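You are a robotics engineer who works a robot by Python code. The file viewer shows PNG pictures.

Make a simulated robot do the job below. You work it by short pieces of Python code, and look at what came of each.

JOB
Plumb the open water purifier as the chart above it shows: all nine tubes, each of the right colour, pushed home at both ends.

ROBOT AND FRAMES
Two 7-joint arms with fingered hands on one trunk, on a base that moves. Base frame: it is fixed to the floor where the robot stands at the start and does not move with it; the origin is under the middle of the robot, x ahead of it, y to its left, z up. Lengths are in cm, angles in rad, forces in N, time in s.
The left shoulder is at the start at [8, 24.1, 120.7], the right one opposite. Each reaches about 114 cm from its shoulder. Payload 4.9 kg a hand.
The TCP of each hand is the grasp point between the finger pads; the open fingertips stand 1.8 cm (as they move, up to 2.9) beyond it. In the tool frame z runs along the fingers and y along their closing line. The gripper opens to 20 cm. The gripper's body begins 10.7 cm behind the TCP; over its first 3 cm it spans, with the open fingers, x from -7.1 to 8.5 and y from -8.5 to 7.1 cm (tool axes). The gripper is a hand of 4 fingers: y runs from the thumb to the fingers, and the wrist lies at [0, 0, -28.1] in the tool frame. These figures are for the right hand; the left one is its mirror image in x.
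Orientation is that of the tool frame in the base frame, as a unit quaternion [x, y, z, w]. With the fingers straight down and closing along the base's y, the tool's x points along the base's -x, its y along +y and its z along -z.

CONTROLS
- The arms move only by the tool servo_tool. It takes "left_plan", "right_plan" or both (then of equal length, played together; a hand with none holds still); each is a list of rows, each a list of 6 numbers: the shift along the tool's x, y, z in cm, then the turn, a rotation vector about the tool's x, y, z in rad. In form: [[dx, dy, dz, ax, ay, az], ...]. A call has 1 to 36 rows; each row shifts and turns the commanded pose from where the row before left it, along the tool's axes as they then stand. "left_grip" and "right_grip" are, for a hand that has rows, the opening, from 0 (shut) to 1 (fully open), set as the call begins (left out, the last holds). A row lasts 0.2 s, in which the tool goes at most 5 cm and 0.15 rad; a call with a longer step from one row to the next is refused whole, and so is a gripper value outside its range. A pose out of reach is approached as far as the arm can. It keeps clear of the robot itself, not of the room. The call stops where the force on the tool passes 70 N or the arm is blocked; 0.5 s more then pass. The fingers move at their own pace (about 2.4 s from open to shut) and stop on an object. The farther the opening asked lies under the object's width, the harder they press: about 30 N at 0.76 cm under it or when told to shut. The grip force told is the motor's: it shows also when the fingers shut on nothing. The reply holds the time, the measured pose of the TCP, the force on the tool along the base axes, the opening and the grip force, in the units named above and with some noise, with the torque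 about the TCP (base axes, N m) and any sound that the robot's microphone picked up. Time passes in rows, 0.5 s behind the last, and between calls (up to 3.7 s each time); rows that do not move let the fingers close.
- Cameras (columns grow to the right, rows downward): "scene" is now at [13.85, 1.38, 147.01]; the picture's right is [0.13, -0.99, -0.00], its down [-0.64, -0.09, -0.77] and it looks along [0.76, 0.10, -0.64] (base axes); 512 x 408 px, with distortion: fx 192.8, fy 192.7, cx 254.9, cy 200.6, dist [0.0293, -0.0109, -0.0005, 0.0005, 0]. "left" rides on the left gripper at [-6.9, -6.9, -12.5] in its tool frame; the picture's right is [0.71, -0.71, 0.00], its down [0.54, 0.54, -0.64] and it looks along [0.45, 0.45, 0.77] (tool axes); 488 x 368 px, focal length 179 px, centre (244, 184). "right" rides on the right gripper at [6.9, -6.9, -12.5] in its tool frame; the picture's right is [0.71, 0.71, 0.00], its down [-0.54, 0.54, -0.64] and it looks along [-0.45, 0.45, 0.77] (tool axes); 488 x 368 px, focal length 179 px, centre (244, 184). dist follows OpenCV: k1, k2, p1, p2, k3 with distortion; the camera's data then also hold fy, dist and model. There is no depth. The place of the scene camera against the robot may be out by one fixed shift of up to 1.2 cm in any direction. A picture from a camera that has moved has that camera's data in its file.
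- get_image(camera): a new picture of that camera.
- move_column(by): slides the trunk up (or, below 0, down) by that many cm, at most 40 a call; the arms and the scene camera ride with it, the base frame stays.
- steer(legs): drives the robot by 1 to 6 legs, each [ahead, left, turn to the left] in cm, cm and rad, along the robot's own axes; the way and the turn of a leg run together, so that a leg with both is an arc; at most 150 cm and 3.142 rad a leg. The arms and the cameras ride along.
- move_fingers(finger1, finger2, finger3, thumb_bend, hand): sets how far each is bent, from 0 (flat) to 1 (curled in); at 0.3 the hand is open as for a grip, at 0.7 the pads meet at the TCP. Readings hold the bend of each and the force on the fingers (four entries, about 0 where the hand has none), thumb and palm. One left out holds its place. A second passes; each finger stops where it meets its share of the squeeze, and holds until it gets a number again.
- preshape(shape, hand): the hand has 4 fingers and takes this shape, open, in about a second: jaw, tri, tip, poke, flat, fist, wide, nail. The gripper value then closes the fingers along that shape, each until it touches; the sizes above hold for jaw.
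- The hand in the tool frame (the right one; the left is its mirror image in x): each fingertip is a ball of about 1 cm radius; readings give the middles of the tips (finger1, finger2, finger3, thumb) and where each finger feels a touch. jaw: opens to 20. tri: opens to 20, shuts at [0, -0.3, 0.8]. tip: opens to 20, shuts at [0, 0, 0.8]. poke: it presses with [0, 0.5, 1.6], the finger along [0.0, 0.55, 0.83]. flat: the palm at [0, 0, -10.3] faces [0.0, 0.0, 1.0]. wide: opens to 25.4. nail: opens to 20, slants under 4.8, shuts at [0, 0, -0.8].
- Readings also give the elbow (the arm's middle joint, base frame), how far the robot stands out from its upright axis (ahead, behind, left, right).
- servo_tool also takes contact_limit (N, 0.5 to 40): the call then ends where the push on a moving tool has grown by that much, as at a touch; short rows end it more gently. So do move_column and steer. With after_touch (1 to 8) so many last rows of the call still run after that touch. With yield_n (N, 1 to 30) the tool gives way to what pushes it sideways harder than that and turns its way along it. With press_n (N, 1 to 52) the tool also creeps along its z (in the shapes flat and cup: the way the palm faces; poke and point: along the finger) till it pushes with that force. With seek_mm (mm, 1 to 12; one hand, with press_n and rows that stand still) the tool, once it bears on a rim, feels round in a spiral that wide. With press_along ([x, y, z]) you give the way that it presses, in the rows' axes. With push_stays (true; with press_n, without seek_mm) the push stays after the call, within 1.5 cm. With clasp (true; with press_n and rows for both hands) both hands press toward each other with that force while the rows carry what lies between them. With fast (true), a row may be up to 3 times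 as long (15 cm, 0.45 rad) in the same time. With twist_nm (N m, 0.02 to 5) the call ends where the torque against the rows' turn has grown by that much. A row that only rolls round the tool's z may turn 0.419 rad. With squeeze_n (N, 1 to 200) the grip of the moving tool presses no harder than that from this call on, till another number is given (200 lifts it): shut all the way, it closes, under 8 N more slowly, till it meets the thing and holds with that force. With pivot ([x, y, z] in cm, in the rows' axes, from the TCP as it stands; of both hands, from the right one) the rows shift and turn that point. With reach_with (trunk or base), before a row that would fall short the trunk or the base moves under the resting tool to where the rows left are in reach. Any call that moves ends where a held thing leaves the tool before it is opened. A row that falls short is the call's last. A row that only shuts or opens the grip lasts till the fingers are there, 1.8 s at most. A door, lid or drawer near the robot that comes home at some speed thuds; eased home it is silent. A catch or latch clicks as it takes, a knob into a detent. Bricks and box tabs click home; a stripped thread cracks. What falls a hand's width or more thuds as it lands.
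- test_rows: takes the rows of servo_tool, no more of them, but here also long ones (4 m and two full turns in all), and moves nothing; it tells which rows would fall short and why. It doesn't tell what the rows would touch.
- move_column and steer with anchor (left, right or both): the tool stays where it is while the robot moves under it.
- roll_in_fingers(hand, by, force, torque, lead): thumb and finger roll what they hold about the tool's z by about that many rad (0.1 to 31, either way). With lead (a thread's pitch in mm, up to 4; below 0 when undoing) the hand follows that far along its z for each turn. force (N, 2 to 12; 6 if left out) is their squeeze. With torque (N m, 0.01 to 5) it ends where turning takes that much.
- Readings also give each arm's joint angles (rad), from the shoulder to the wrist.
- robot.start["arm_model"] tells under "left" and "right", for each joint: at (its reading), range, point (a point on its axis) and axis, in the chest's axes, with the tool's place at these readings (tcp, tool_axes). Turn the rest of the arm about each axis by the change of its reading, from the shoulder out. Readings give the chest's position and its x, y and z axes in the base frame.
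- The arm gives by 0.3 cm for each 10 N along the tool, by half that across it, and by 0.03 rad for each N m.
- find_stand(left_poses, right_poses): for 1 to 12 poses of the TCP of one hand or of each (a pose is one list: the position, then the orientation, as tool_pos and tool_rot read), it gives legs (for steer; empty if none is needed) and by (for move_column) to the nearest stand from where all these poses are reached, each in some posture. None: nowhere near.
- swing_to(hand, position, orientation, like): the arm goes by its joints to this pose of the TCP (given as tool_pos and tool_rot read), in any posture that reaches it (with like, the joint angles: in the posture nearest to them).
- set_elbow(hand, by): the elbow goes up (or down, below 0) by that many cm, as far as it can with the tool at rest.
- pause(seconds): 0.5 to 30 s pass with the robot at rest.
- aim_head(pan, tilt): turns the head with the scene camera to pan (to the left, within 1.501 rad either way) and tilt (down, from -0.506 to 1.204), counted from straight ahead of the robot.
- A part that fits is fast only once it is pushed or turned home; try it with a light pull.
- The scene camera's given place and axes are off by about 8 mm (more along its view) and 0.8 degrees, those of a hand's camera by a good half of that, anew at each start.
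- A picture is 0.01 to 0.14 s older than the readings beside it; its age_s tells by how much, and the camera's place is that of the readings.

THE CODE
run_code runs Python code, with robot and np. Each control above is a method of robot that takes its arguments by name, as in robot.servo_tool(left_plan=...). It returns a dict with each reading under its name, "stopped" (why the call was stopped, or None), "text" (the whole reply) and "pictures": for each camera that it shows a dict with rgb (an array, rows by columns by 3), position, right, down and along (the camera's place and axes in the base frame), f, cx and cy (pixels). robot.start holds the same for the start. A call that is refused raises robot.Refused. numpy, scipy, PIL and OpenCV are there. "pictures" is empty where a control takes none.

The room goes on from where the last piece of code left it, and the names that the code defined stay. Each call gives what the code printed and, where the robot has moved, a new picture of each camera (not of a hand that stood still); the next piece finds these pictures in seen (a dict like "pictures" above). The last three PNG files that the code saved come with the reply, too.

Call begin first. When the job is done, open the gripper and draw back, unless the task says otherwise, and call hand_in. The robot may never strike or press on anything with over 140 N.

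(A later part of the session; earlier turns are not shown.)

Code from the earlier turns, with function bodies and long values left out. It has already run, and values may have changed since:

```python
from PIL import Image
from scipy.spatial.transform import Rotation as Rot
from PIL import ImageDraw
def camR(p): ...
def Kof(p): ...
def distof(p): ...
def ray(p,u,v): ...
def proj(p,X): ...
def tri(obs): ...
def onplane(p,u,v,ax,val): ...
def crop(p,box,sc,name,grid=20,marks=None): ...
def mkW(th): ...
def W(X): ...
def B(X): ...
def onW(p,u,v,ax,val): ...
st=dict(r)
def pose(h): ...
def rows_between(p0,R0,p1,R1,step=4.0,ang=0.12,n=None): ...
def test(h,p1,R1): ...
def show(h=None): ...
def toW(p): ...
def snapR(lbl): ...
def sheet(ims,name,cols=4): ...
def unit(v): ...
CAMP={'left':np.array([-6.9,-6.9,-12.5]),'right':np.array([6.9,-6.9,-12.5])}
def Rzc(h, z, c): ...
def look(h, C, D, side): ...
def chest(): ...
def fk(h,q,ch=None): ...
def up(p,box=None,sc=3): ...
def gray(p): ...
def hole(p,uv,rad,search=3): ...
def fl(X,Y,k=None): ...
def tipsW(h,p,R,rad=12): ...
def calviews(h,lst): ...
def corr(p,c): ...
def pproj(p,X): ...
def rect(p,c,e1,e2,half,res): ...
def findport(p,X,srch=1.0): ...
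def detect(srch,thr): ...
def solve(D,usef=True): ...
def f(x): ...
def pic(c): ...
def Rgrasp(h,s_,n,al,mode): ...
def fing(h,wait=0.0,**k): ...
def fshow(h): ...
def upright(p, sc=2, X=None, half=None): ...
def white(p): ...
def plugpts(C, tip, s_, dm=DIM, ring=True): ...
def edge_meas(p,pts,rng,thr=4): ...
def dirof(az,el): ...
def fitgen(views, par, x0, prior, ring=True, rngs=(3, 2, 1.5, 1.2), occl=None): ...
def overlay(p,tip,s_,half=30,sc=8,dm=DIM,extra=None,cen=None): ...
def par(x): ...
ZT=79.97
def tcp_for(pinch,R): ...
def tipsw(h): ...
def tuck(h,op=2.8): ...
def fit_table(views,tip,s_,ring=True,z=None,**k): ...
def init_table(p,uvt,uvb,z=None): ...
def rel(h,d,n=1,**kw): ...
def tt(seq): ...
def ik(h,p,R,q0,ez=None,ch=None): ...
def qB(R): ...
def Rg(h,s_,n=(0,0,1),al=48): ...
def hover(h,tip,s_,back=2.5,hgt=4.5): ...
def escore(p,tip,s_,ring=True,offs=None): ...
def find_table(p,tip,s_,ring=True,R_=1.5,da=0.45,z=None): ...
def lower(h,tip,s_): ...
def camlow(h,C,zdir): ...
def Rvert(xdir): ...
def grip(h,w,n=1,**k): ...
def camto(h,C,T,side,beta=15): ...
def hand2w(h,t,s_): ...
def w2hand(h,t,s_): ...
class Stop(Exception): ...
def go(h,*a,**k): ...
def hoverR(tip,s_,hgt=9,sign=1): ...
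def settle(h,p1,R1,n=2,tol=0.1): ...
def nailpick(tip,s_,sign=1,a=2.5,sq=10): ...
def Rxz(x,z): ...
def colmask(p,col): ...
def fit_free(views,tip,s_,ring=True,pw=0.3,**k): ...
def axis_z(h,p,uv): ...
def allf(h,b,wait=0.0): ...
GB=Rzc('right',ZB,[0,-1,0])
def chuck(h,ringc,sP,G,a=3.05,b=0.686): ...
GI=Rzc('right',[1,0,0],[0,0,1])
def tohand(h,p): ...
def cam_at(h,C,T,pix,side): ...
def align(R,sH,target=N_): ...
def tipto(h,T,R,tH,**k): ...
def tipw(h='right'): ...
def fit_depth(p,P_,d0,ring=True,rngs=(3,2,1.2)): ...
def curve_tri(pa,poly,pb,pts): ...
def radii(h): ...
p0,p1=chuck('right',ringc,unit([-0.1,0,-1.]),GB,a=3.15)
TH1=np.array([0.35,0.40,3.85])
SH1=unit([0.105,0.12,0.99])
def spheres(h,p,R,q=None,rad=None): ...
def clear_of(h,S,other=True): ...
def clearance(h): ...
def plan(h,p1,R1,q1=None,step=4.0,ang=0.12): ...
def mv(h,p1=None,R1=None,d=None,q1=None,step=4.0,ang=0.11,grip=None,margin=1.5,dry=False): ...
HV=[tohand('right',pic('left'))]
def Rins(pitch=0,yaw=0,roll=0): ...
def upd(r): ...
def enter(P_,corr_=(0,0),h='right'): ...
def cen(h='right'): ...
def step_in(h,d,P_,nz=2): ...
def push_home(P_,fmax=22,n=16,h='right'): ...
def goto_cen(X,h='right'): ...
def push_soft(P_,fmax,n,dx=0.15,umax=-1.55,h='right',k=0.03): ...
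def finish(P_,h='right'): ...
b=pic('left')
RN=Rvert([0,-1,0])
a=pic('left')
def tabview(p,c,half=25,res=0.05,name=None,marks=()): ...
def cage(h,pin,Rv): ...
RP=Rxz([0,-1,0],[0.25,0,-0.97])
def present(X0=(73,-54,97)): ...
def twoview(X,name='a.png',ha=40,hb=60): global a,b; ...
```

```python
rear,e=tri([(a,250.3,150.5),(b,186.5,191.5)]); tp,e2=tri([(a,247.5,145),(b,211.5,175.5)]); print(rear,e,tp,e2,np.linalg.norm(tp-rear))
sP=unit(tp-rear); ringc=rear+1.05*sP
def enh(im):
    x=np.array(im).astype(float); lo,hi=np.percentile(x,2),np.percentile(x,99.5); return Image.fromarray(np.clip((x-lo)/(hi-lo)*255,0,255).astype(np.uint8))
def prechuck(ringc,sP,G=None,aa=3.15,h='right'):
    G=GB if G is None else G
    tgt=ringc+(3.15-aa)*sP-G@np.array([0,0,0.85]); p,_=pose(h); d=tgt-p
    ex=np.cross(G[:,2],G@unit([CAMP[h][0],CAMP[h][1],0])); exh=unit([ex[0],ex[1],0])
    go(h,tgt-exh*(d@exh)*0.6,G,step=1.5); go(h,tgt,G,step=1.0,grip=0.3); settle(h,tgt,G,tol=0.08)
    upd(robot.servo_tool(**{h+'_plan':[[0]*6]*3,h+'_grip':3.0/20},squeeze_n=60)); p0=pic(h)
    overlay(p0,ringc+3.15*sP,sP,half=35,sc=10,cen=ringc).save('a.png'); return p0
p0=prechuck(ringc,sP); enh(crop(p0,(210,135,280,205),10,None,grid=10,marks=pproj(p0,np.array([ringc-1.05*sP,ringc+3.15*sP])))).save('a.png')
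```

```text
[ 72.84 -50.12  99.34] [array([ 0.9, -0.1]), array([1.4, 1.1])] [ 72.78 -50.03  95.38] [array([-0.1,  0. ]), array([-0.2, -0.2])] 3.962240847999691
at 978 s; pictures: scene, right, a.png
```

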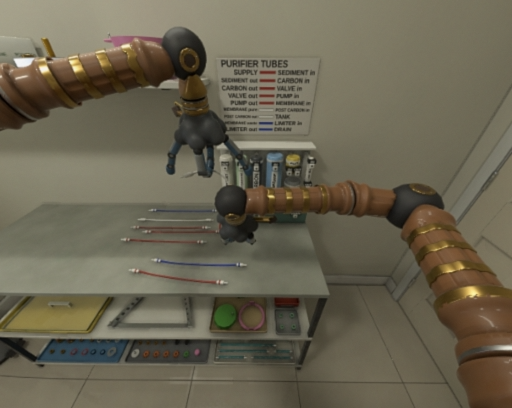

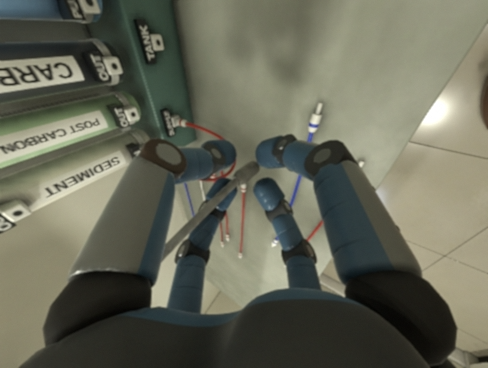

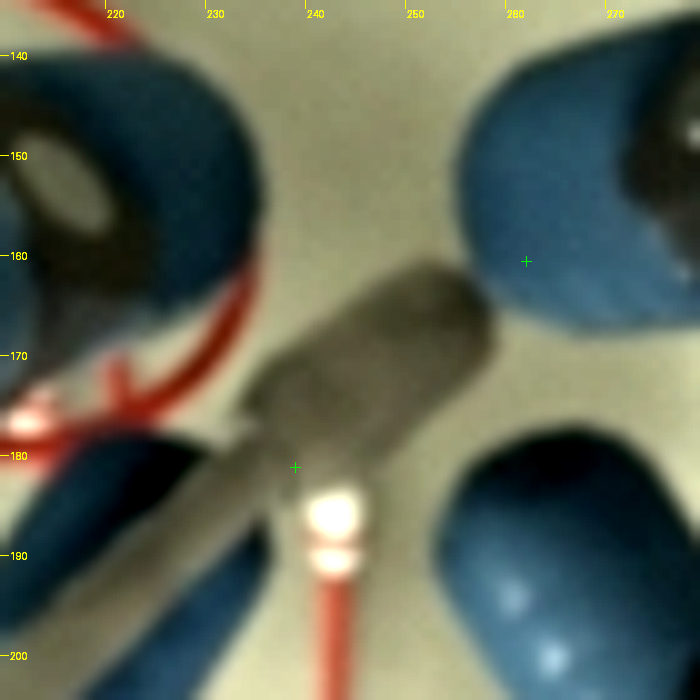

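```python
def closechuck(h='right'):
    allf(h,0.665); allf(h,0.686,0.5); fshow(h)
    f=[st[h+'_finger forces'][i] for i in(0,1,2,4)]
    if min(f)<1.5: raise Stop('uneven grip')
def letgo():
    pr=pose('right')[0]
    mv('right',[70,-56,104],GB,step=2); mv('left',[76,-38,116],RN,step=2); grip('left',3.5,3); mv('left',d=[-2,10,6],step=2)
    upd(robot.preshape(shape='jaw',hand='left')); grip('left',1.0,4); fshow('right')
def level(X=(80,-52,104)):
    mv('right',[75,X[1]-2,X[2]],Rzc('right',[1,0.2,-0.6],[0,-1,1]),step=2); mv('right',X,GI,step=2); fshow('right')
def observe(C,T,pix=(244,90),side=(0,0,-1)):
    pL,RL=cam_at('left',C,T,pix,side); p,R=pose('left')
    if np.linalg.norm(Rot.from_matrix(R.T@RL).as_rotvec())>0.5: mv('left',[min(pL[0],78),max(pL[1]+8,p[1]),max(pL[2],104)],RL)
    mv('left',pL,RL,step=2); upd(robot.pause(seconds=0.5))
def measure(X,yaw=48):
    global HV
    X=np.array(X,float); observe(X+[7,27,-1],X+[3.5,0,0]); HV=[tohand('right',pic('left'))]
    mv('right',X+[1,1,0],Rot.from_rotvec([0,0,np.radians(yaw)]).as_matrix()@GI,step=2); upd(robot.pause(seconds=0.7)); HV.append(tohand('right',pic('left')))
    mv('right',X,GI,step=2); fshow('right')
    sheet([overlay(p,TH1,SH1,half=25,sc=14) for p in HV],'a.png',2)
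TH1=np.array([0.38,0.38,3.85]); SH1=unit([0.115,0.115,0.99])
closechuck(); letgo(); level((80,-54,104)); measure((80,-54,104))
```

```text
[0.67, 0.67, 0.67, 0.68] [[1.55, -0.03, 0.85], [0.02, 1.54, 0.95], [-1.56, 0.06, 0.96], [0.04, -1.47, 0.75]] [0.2, 0.2, 0.3, 0.0, 0.3, 0.1] 0.67 {'right_touch': [None, None, None, [-0.03, -0.71, 0.72]]}
Traceback (most recent call last):
  File "code99", line 23, in <module>
    closechuck(); letgo(); level((80,-54,104)); measure((80,-54,104))
    ~~~~~~~~~~^^
  File "code99", line 5, in closechuck
    if min(f)<1.5: raise Stop('uneven grip')
                   ^^^^^^^^^^^^^^^^^^^^^^^^^
Stop: uneven grip
at 982 s; pictures: scene, right
```

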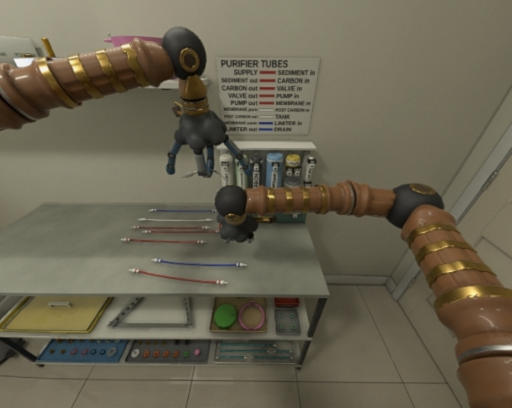

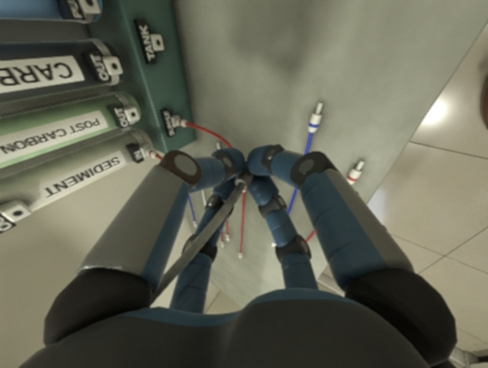

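```python
def ff(h='right'): return np.array([st[h+'_finger forces'][i] for i in(0,1,2,4)])
def tighten(b,fmin,h='right',n=5):
    for i in range(n):
        allf(h,b,0.5) if i in(0,3) else upd(robot.pause(seconds=0.8))
        if ff(h).min()>fmin: break
    print('grip',b,ff(h),radii(h)); return ff(h).min()>fmin
def closechuck(h='right'):
    allf(h,0.665)
    if not tighten(0.686,2.5,h): raise Stop('uneven grip')
upd(robot.pause(seconds=0.5)); print(ff()); print(tighten(0.686,2.5)); fshow('right')
if ff().min()>2.5:
    letgo(); level((80,-54,104)); measure((80,-54,104))
```

```text
[0.6 0.6 0.6 0.1]
grip 0.686 [0.8 0.9 0.7 0.2] [1.34 1.38 1.49 1.54]
False
[0.68, 0.68, 0.68, 0.68] [[1.34, -0.06, 0.82], [-0.01, 1.38, 0.82], [-1.49, 0.04, 0.77], [-0.01, -1.54, 0.88]] [0.8, 0.9, 0.7, 0.0, 0.2, 0.1] 0.59 {'right_touch': [[0.73, 0.02, 0.87], [0.05, 0.73, 1.03], [-0.72, -0.04, 0.63], None]}
at 988 s; pictures: scene
```

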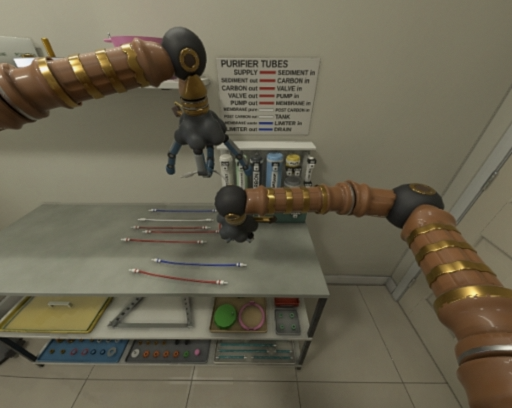

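```python
def ramp(b0,fmin,bmax,h='right',db=0.003):
    b=b0
    while b<=bmax+1e-6:
        allf(h,b,0.6); print('  ',round(b,3),ff(h))
        if ff(h).mean()>fmin and ff(h).min()>0.5*fmin: return b
        b+=db
    return None
def closechuck(h='right'):
    allf(h,0.665); allf(h,0.68)
    if not ramp(0.686,3.3,0.70,h): raise Stop('uneven grip')
    fshow(h)
bb=ramp(0.689,3.3,0.70); fshow('right')
if bb: letgo(); level((80,-54,104)); measure((80,-54,104))
```

```text
0.689 [1.4 0.  1.6 0.9]
   0.692 [4.  4.3 4.5 4.9]
[0.68, 0.67, 0.68, 0.7] [[1.46, 0.33, 0.83], [-0.09, 1.49, 0.92], [-1.39, 0.02, 0.92], [0.09, -1.23, 0.83]] [4.0, 4.3, 4.5, 0.1, 4.9, 0.0] 0.57 {'right_touch': [[0.76, 0.29, 0.88], [-0.06, 0.79, 1.02], [-0.57, 0.01, 0.72], [-0.11, -0.59, 0.8]]}
STOPPED: stopped in row 5 (right hand): the held thing left the tool; the commanded pose is now the measured one
Traceback (most recent call last):
  File "code101", line 14, in <module>
    if bb: letgo(); level((80,-54,104)); measure((80,-54,104))
           ~~~~~^^
  File "code99", line 8, in letgo
    mv('right',[70,-56,104],GB,step=2); mv('left',[76,-38,116],RN,step=2); grip('left',3.5,3); mv('left',d=[-2,10,6],step=2)
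    ~~^^^^^^^^^^^^^^^^^^^^^^^^^^^^^^^^
  File "code86", line 60, in mv
    if r['stopped']: raise Stop(r['stopped'])
                     ^^^^^^^^^^^^^^^^^^^^^^^^
Stop: stopped in row 5 (right hand): the held thing left the tool; the commanded pose is now the measured one
at 994 s; pictures: scene, right
```

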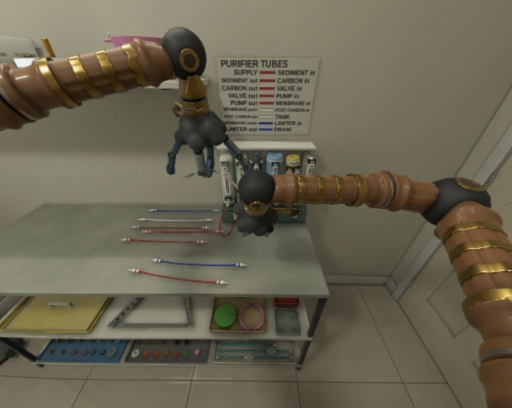

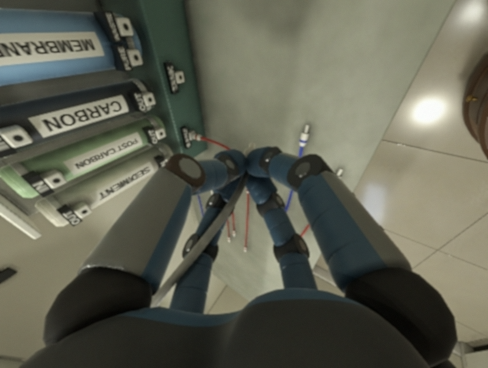

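```python
fshow('right'); upd(robot.pause(seconds=0.5)); fshow('right'); show('right')
b=pic('right'); a=pic('left'); X=cen()
sheet([enh(crop(b,(210,135,280,205),10,None,grid=10)),enh(overlay(a,*hand2w('right',TH1,SH1),half=25,sc=14))],'a.png',2)
```

```text
[0.68, 0.68, 0.68, 0.69] [[1.22, 0.03, 0.93], [0.01, 1.4, 0.91], [-1.44, -0.11, 0.91], [-0.03, -1.27, 0.93]] [1.0, 0.4, 0.0, 0.1, 0.0, 0.0] 0.35 {'right_touch': [[0.53, -0.11, 1.11], [0.23, 0.61, 1.17], None, None]}
[0.69, 0.69, 0.68, 0.69] [[1.19, -0.11, 0.77], [-0.04, 1.15, 0.75], [-1.44, -0.11, 0.91], [-0.03, -1.27, 0.93]] [1.0, 0.7, 0.1, 0.0, 0.0, 0.0] 0.2 {'right_touch': [[0.59, -0.07, 1.0], [0.19, 0.52, 1.07], None, None]}
right p [ 69.99 -55.99 103.99] x [-0.59 -0.7  -0.39] y [-0.59  0.71 -0.38] z [ 0.55  0.   -0.84] F [-0.65 -0.29 -0.5 ] w 0.2 ff 1.2 
   q [ 0.51  1.65 -1.45  2.15  1.11 -1.66 -0.74] elbow [ 53.13 -97.61 124.84]
t 994.0 base [  4.45 -55.33] 0.003 chest z 121.01
at 994 s; pictures: scene, a.png
```

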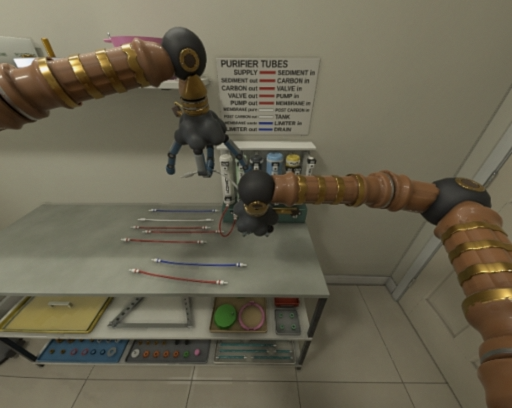

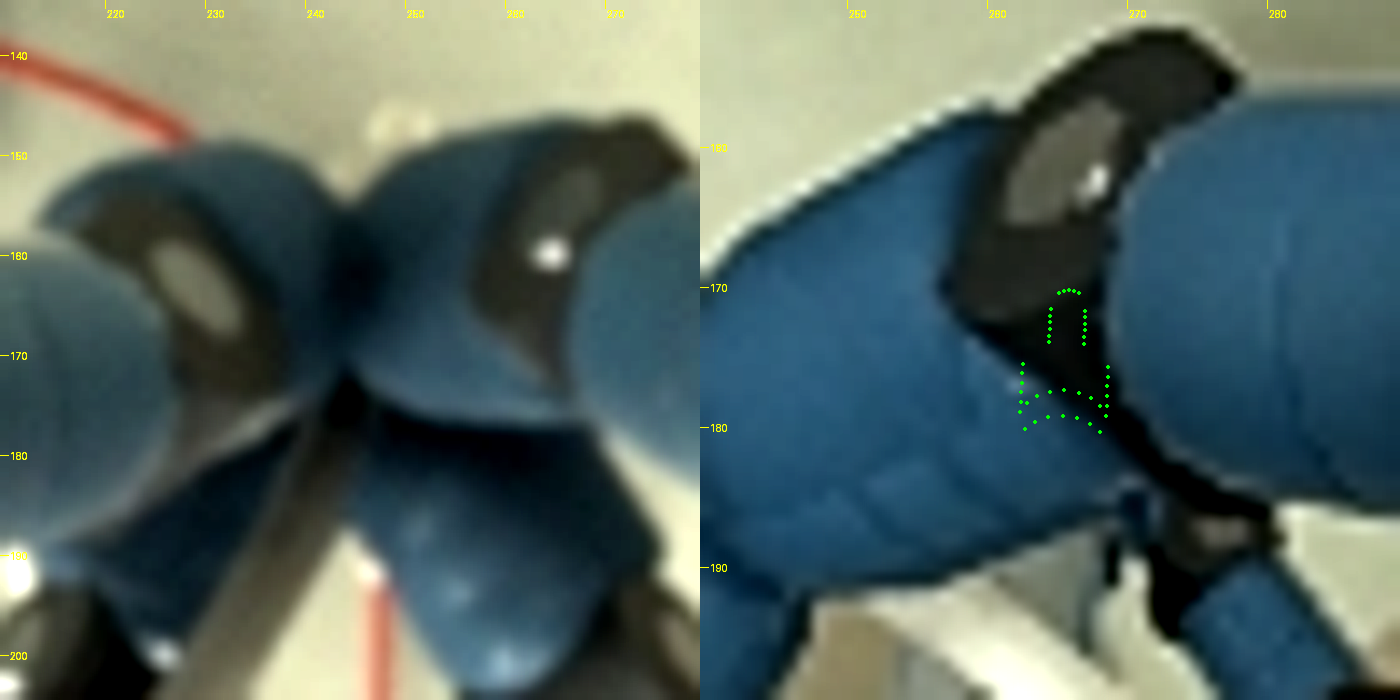

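```python
import inspect
show('left'); show('right'); fshow('right')
```

```text
left p [ 72.88 -41.97 123.17] x [-0. -1. -0.] y [-0.97  0.01 -0.25] z [ 0.25  0.   -0.97] F [ 0.53 -0.85 -0.1 ] w 0.01 ff 9.7 
   q [ 0.72  1.99 -1.26  1.75 -1.33  1.67  1.1 ] elbow [ 45.13  -7.37 140.58]
t 994.0 base [  4.45 -55.33] 0.003 chest z 121.01
right p [ 69.99 -55.99 103.99] x [-0.59 -0.7  -0.39] y [-0.59  0.71 -0.38] z [ 0.55  0.   -0.84] F [-0.65 -0.29 -0.5 ] w 0.2 ff 1.2 
   q [ 0.51  1.65 -1.45  2.15  1.11 -1.66 -0.74] elbow [ 53.13 -97.61 124.84]
t 994.0 base [  4.45 -55.33] 0.003 chest z 121.01
[0.69, 0.69, 0.68, 0.69] [[1.19, -0.11, 0.77], [-0.04, 1.15, 0.75], [-1.44, -0.11, 0.91], [-0.03, -1.27, 0.93]] [1.0, 0.7, 0.1, 0.0, 0.0, 0.0] 0.2 {'right_touch': [[0.59, -0.07, 1.0], [0.19, 0.52, 1.07], None, None]}
at 994 s; pictures: none, as the robot has not moved
```

```python
a=pic('left'); b=pic('right'); s=pic('scene')
crop(a,(0,0,488,368),2,'a.png',grid=40); crop(b,(0,0,488,368),2,'b.png',grid=40); crop(s,(0,0,512,408),2,'c.png',grid=40)
```

```text
at 994 s; pictures: a.png, b.png, c.png
```

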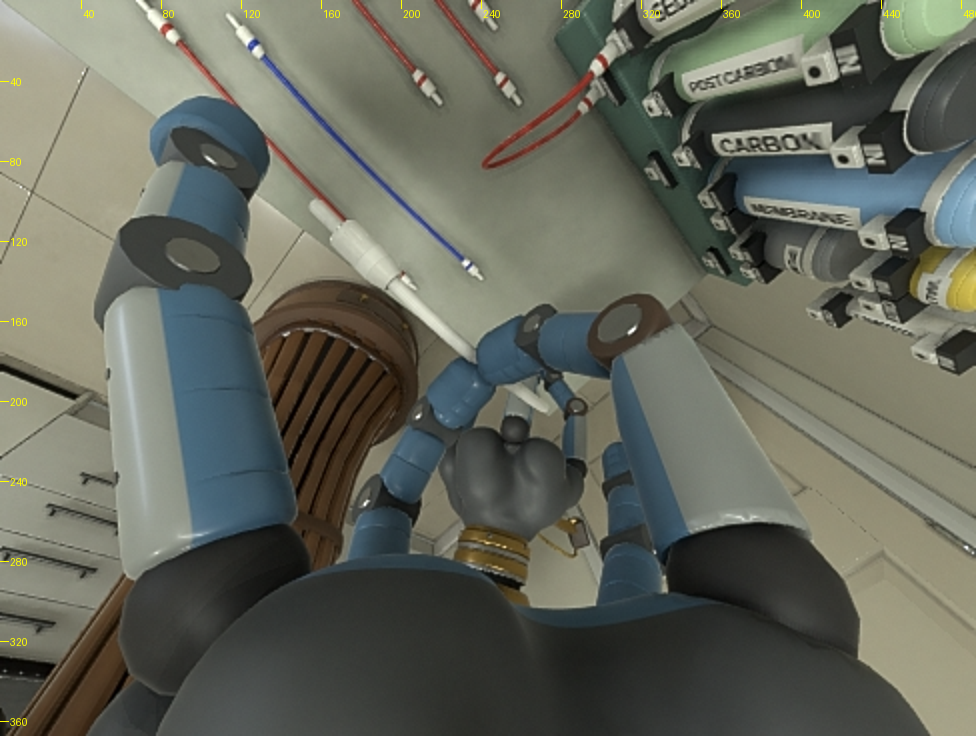

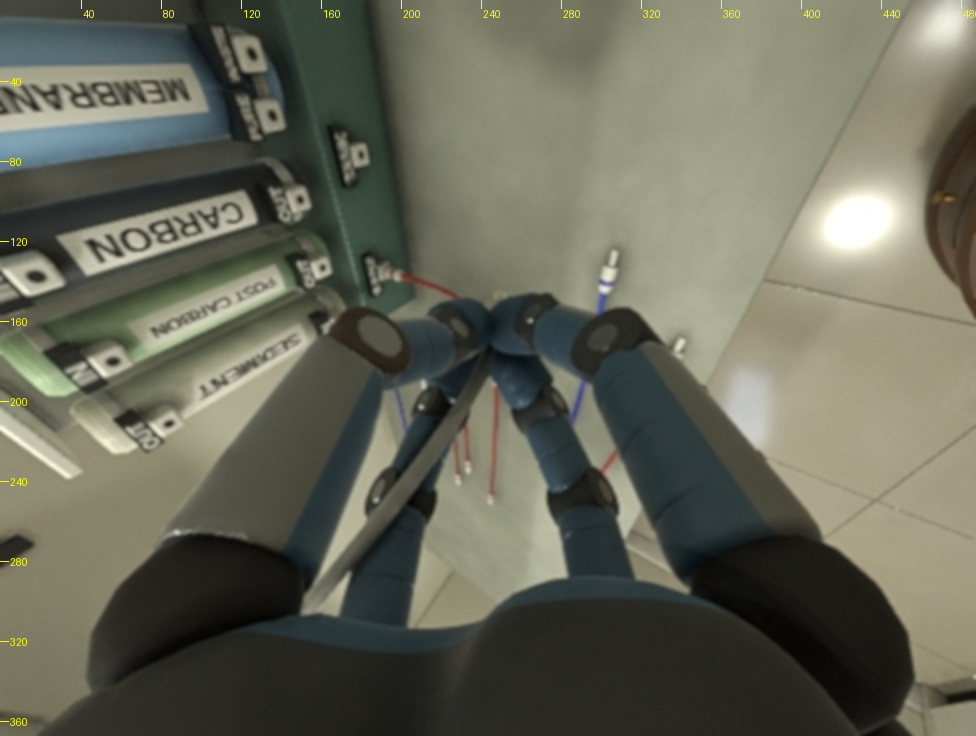

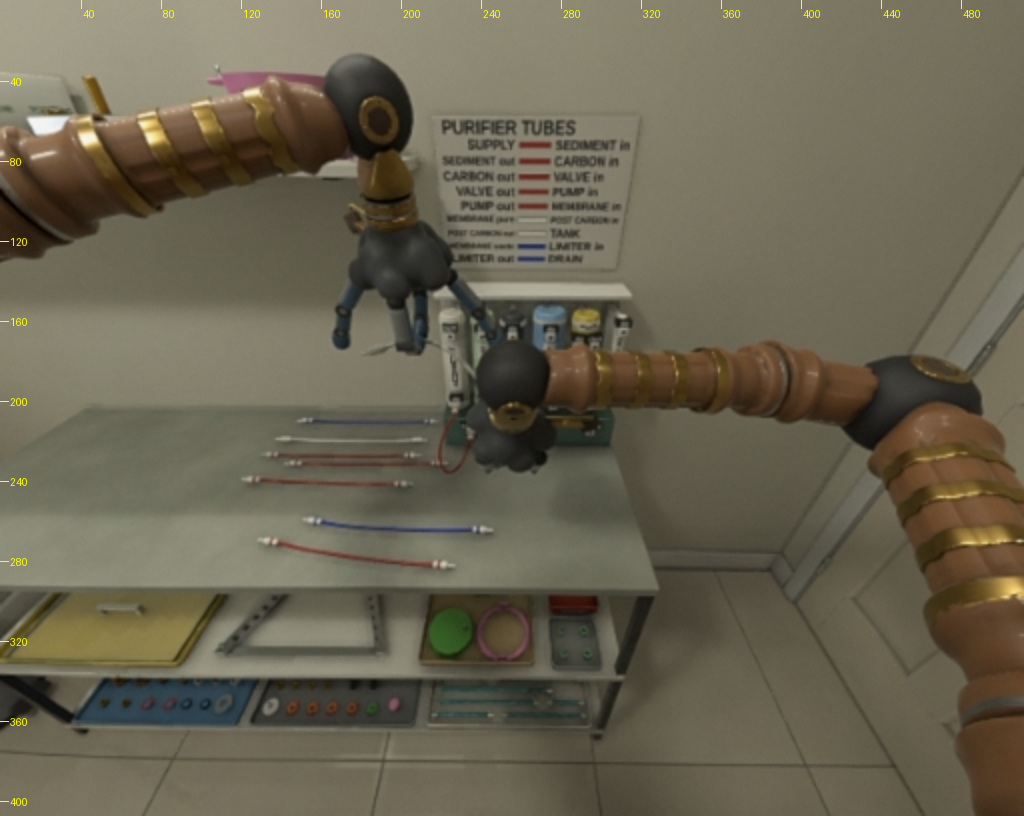

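```python
mv('right',[72.3,-50.5,100],GB,step=1.5)
grip('right',7,5)
upd(robot.pause(seconds=1))
go('right',[66,-52,99],GB,step=1.5,grip=0.6)
upd(robot.pause(seconds=2.5))
twoview([72.8,-50.1,97.3])
crop(b,(0,0,488,368),2,'b.png',grid=40)
show('right')
```

```text
right p [ 66.02 -51.93  98.84] x [-0.59 -0.71 -0.38] y [-0.59  0.71 -0.39] z [ 0.54 -0.   -0.84] F [-0.57 -0.1   0.2 ] w 11.85 ff 0.1 
   q [ 0.41  1.61 -1.55  2.19  1.04 -1.69 -0.61] elbow [ 54.91 -92.95 122.65]
t 1002.5 base [  4.45 -55.33] 0.003 chest z 121.0
at 1002 s; pictures: scene, right, a.png, b.png
```

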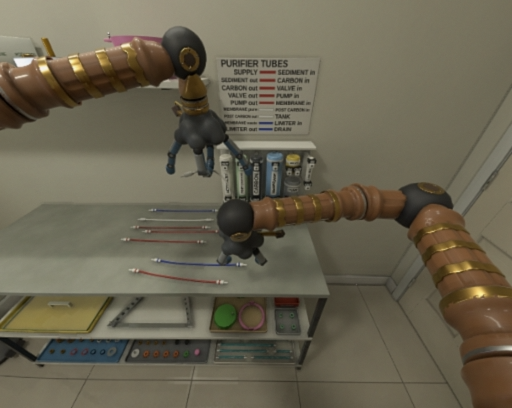

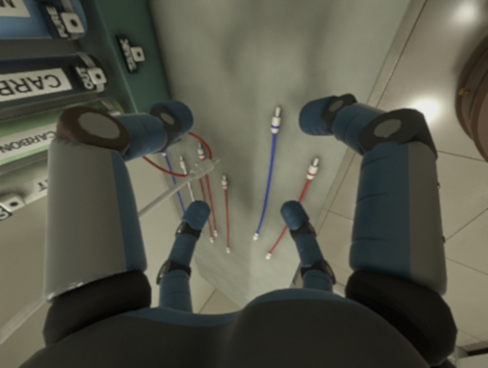

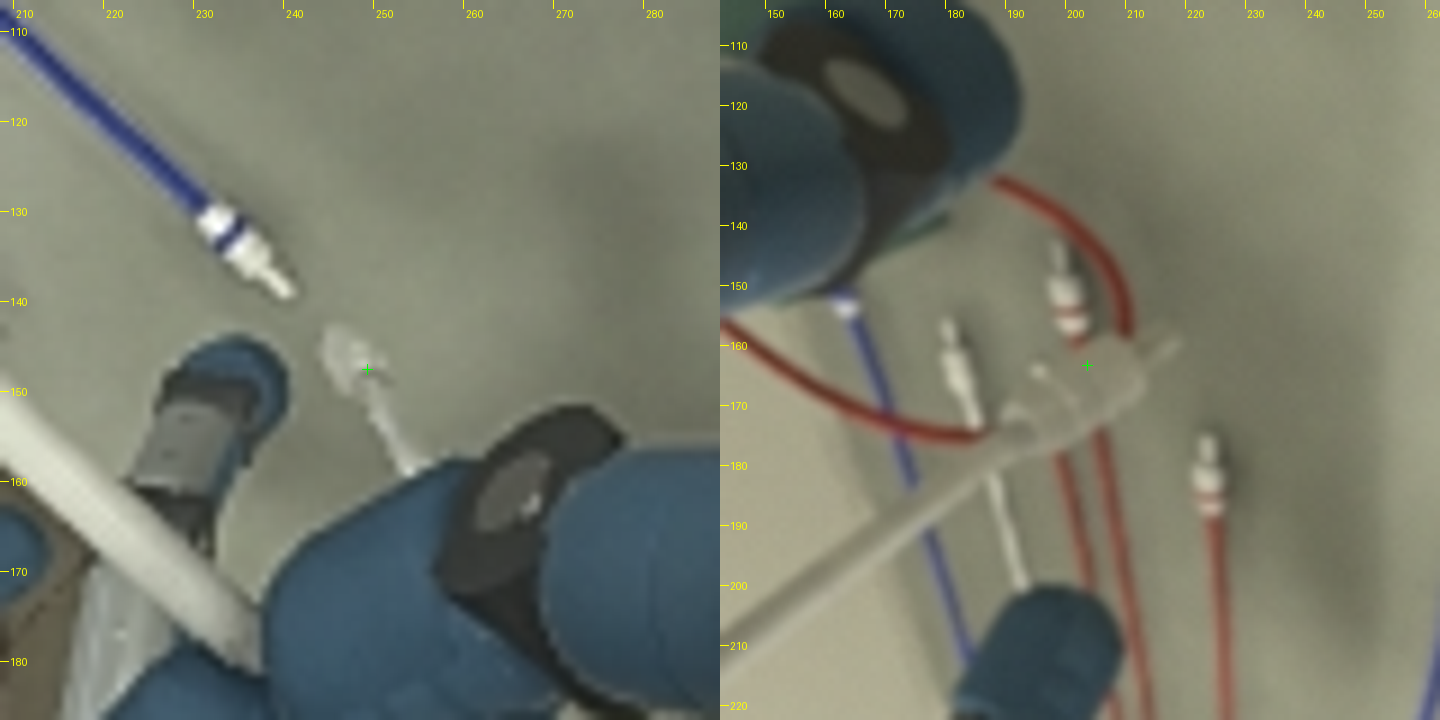

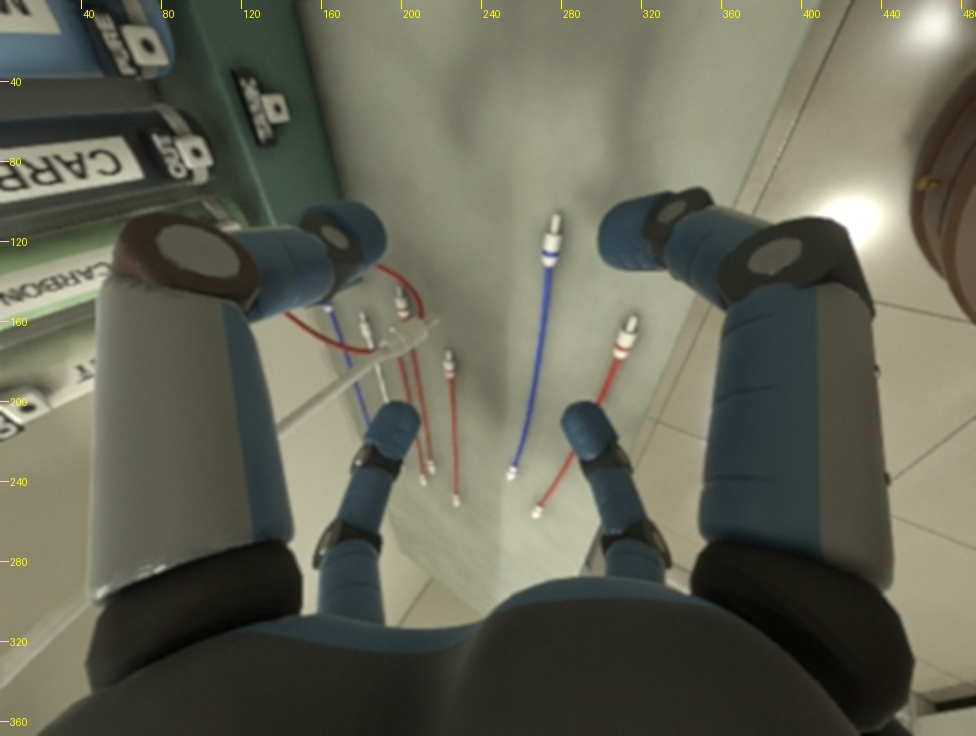

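```python
rear,e1=tri([(a,249.3,148.8),(b,189.5,175)]); tip,e2=tri([(a,245.5,144),(b,218.5,159)]); print(rear,e1,tip,e2,np.linalg.norm(rear-tip))
sP=unit(tip-rear); ringc=rear+ (4.2-3.15)*sP; print(sP,ringc)
b1=b
sheet([overlay(p,ringc+3.15*sP,sP,half=25,sc=14,cen=ringc) for p in (a,b)],'b.png',2)
```

```text
[ 72.9  -49.6   99.42] [array([ 0.7, -0. ]), array([1.1, 0.9])] [ 72.55 -49.6   95.02] [array([-0.2,  0. ]), array([-0.2, -0.2])] 4.414149764547265
[-0.08  0.   -1.  ] [ 72.82 -49.6   98.37]
at 1002 s; pictures: b.png
```

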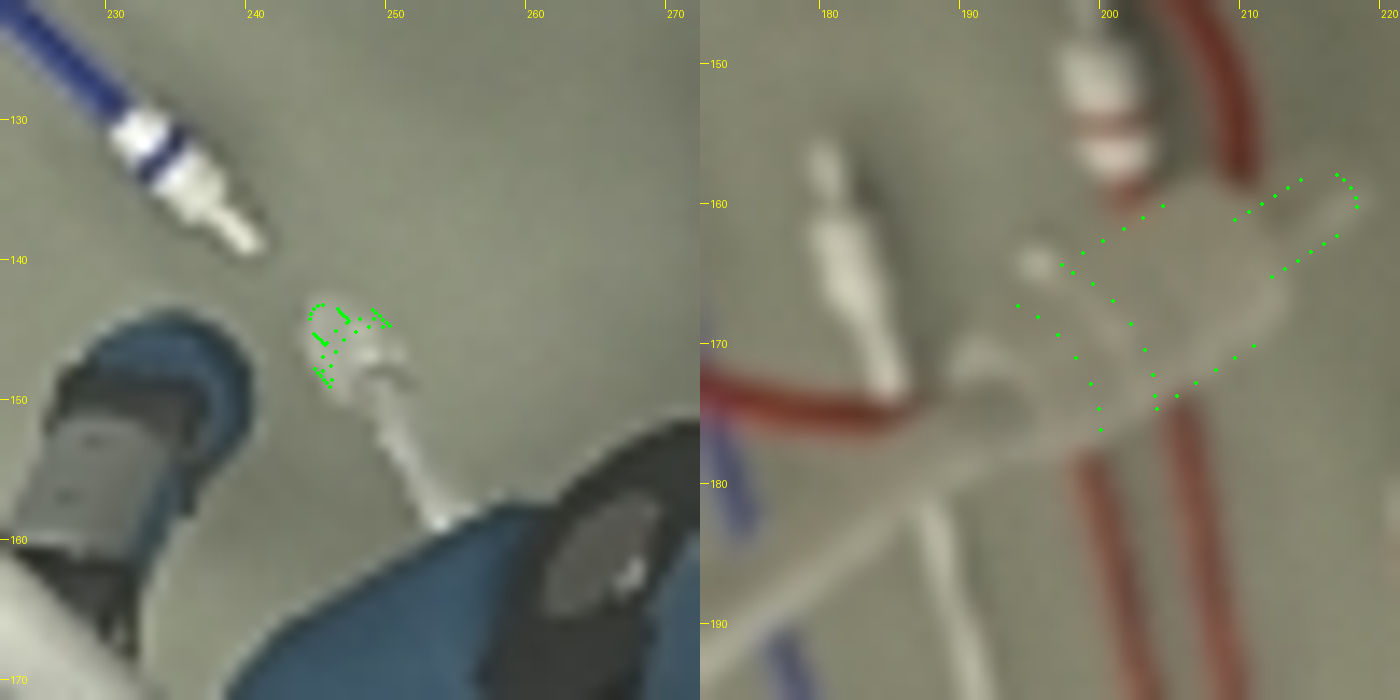

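```python
p0=prechuck(ringc,sP,aa=2.8)
show('right'); fshow('right')
print(pproj(p0,ringc-1.05*sP),pproj(p0,cen()))
```

```text
STOPPED: stopped in row 3 (right hand): the held thing left the tool; the commanded pose is now the measured one
right p [ 72.36 -49.67  98.87] x [-0.6  -0.71 -0.38] y [-0.59  0.71 -0.39] z [ 0.54 -0.01 -0.84] F [-0.06  0.67 -0.4 ] w 3.02 ff 0.0 
   q [ 0.36  1.6  -1.55  2.01  1.03 -1.63 -0.72] elbow [ 55.66 -91.15 122.19]
t 1007.7 base [  4.45 -55.33] 0.003 chest z 121.0
[0.64, 0.64, 0.64, 0.64] [[2.54, -0.04, 0.88], [0.02, 2.51, 0.79], [-2.63, 0.02, 0.75], [-0.07, -2.46, 0.8]] [0.0, 0.0, 0.1, 0.0, 0.0, 0.0] 3.02 {}
[237.09 181.74] [245.57 174.07]
at 1008 s; pictures: scene, right, a.png
```

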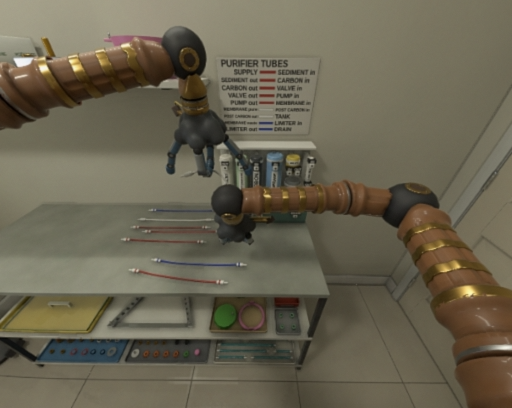

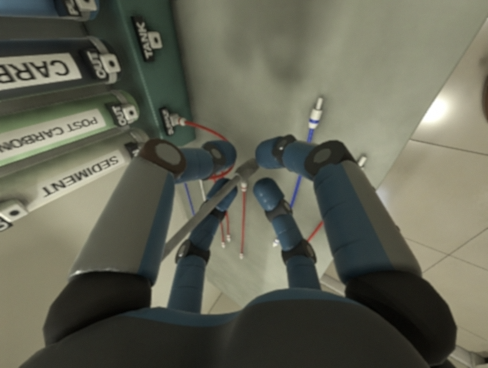

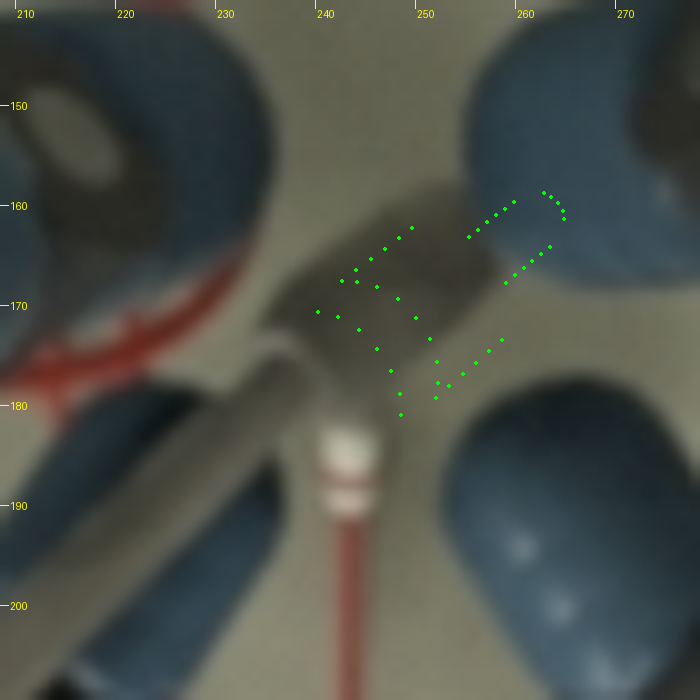

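```python
upd(robot.pause(seconds=1.0))
twoview(ringc,ha=25,hb=30)
print(tri([(b1,190.5,175),(p0,237,178.3)]))
print(tri([(b1,208.5,164.5),(p0,253,163)]))
```

```text
(array([ 73.  , -49.73,  99.29]), [array([ 0. , -0.9]), array([-0.1,  1.1])])
(array([ 73.15, -49.45,  96.23]), [array([-0.1, -1.6]), array([0.1, 2. ])])
at 1009 s; pictures: scene, a.png
```

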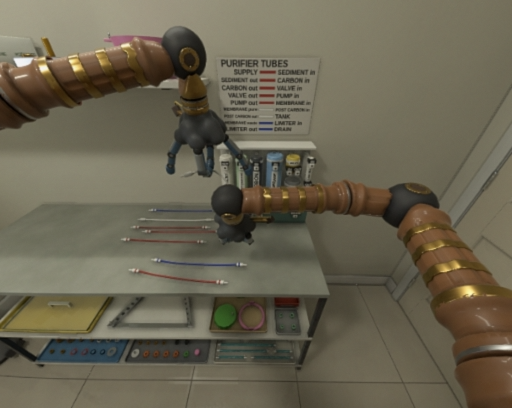

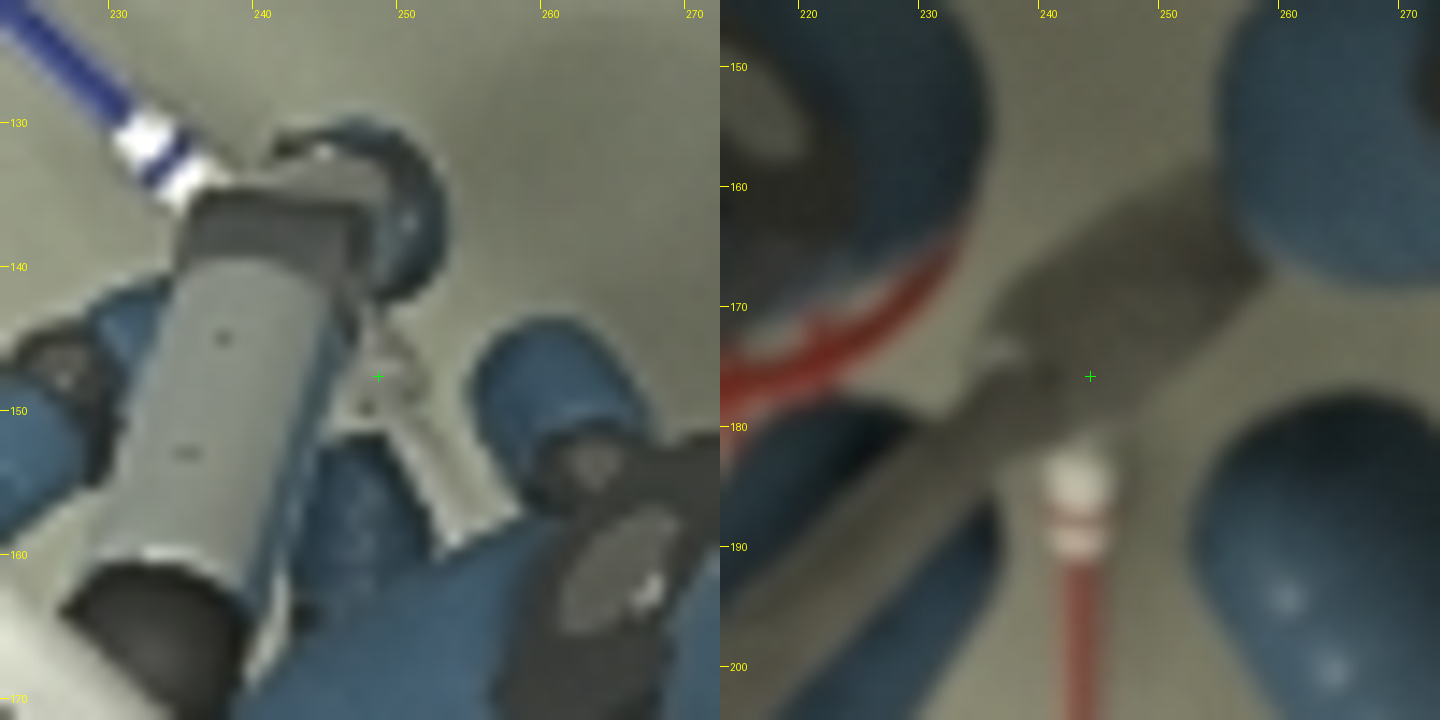

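```python
rel('right',[0.1,-0.25,-0.3],2); upd(robot.pause(seconds=0.6))
p0=pic('right'); print(cen())
i0=crop(p0,(215,145,275,205),10,None,grid=10,marks=pproj(p0,cen()))
closechuck()
p1=pic('right'); i1=crop(p1,(215,145,275,205),10,None,grid=10,marks=pproj(p1,cen()))
sheet([i0,i1],'a.png',2)
```

```text
[ 72.94 -50.    97.9 ]
   0.686 [1.5 2.  0.8 2.2]
   0.689 [0.3 1.1 0.7 1.2]
   0.692 [1.8 1.9 2.1 1.1]
   0.695 [2.8 3.2 4.  2.7]
   0.698 [4.  3.8 2.  0. ]
Traceback (most recent call last):
  File "code110", line 5, in <module>
    closechuck()
    ~~~~~~~~~~^^
  File "code101", line 11, in closechuck
    if not ramp(0.686,3.3,0.70,h): raise Stop('uneven grip')
                                   ^^^^^^^^^^^^^^^^^^^^^^^^^
Stop: uneven grip
at 1022 s; pictures: scene, right
```

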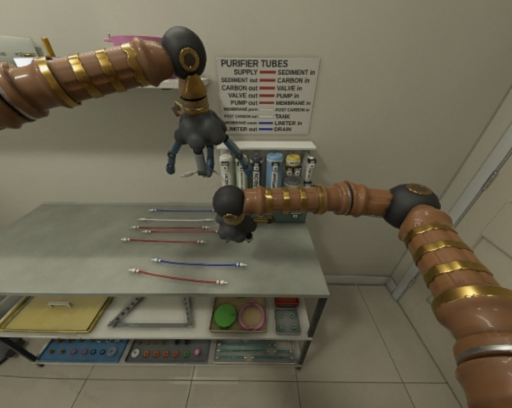

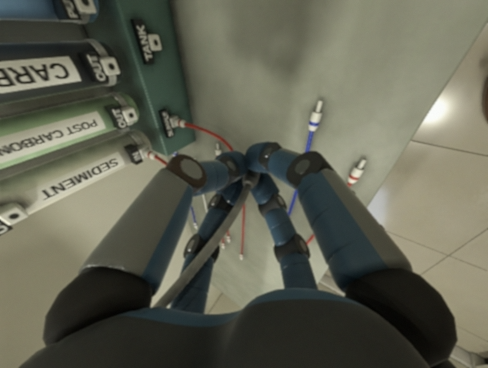

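```python
fshow('right')
p1=pic('right'); i1=crop(p1,(215,145,275,205),10,None,grid=10,marks=pproj(p1,cen()))
upd(robot.pause(seconds=1.0)); fshow('right')
p2=pic('right'); i2=crop(p2,(215,145,275,205),10,None,grid=10,marks=pproj(p2,cen()))
sheet([i0,i1,i2],'a.png',3)
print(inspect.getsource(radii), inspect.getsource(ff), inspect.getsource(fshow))
```

```text
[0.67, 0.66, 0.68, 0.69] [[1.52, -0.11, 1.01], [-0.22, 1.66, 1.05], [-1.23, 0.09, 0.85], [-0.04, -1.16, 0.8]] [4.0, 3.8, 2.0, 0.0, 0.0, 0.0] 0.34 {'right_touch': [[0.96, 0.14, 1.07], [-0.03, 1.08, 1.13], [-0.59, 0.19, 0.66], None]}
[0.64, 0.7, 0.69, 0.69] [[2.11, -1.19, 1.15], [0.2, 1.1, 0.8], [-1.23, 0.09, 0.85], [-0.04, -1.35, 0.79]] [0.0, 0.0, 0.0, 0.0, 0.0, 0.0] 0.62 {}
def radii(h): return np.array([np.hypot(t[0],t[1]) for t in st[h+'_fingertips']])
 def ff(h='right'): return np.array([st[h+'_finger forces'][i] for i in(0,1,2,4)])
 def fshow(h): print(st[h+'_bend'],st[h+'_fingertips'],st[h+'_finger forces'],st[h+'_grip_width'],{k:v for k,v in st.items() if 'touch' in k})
at 1023 s; pictures: scene, a.png
```

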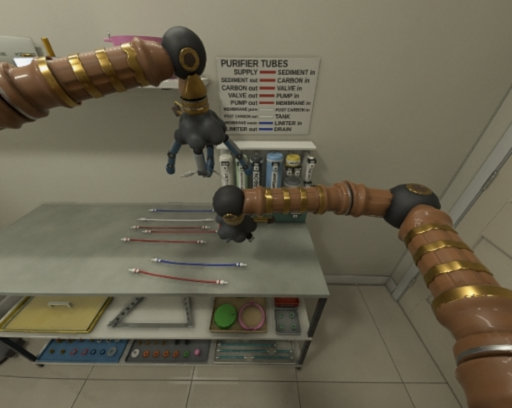

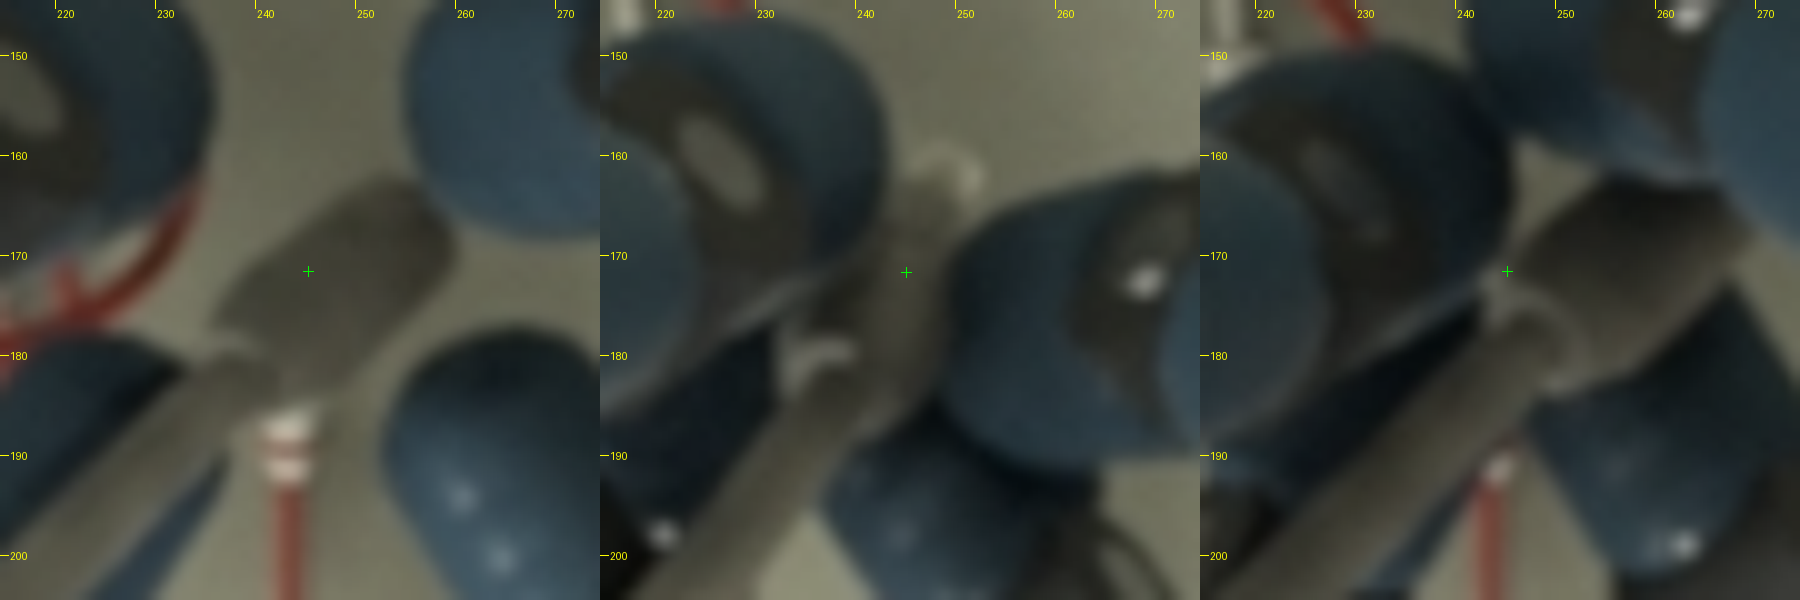

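```python
for i in range(2):
    upd(robot.pause(seconds=0.5)); fshow('right')
p2=pic('right'); i2=crop(p2,(205,135,285,215),8,None,grid=10,marks=pproj(p2,cen()))
allf('right',0.64,1.0); fshow('right')
p3=pic('right'); i3=crop(p3,(205,135,285,215),8,None,grid=10,marks=pproj(p3,cen()))
sheet([i2,i3],'a.png',2)
print({k:v for k,v in st.items() if k.startswith('right')})
```

```text
[0.64, 0.7, 0.69, 0.69] [[2.02, -1.23, 1.24], [0.2, 1.1, 0.8], [-1.3, 0.0, 0.83], [-0.04, -1.35, 0.79]] [0.0, 0.1, 0.1, 0.0, 0.1, 0.0] 0.63 {}
[0.64, 0.7, 0.69, 0.69] [[2.02, -1.23, 1.24], [0.2, 1.1, 0.8], [-1.3, 0.0, 0.83], [-0.04, -1.35, 0.79]] [0.1, 0.0, 0.1, 0.0, 0.1, 0.1] 0.63 {}
[0.64, 0.64, 0.64, 0.64] [[2.46, 0.01, 0.83], [-0.06, 2.37, 0.78], [-2.47, 0.02, 0.91], [-0.05, -2.41, 0.84]] [0.0, 0.0, 0.0, 0.0, 0.0, 0.0] 2.03 {}
{'right_tool_pos': [85.64, -20.46, 98.61], 'right_tool_rot': [-0.523, 0.804, -0.061, 0.276], 'right_wrist_force': [-0.5, -0.3, 0.1], 'right_mean force': [-0.09, 0.21, -0.06], 'right_moment': [0.02, 0.0, 0.03], 'right_grip_width': 2.03, 'right_finger_force': 0.1, 'right_shape': 'fingers', 'right_bend': [0.64, 0.64, 0.64, 0.64], 'right_finger forces': [0.0, 0.0, 0.0, 0.0, 0.0, 0.0], 'right_fingertips': [[2.46, 0.01, 0.83], [-0.06, 2.37, 0.78], [-2.47, 0.02, 0.91], [-0.05, -2.41, 0.84]], 'right_joint angles': [0.365, 1.593, -1.552, 2.011, 1.025, -1.625, -0.724], 'right_elbow': [84.95, -65.07, 122.11]}
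at 1026 s; pictures: scene, right, a.png
```

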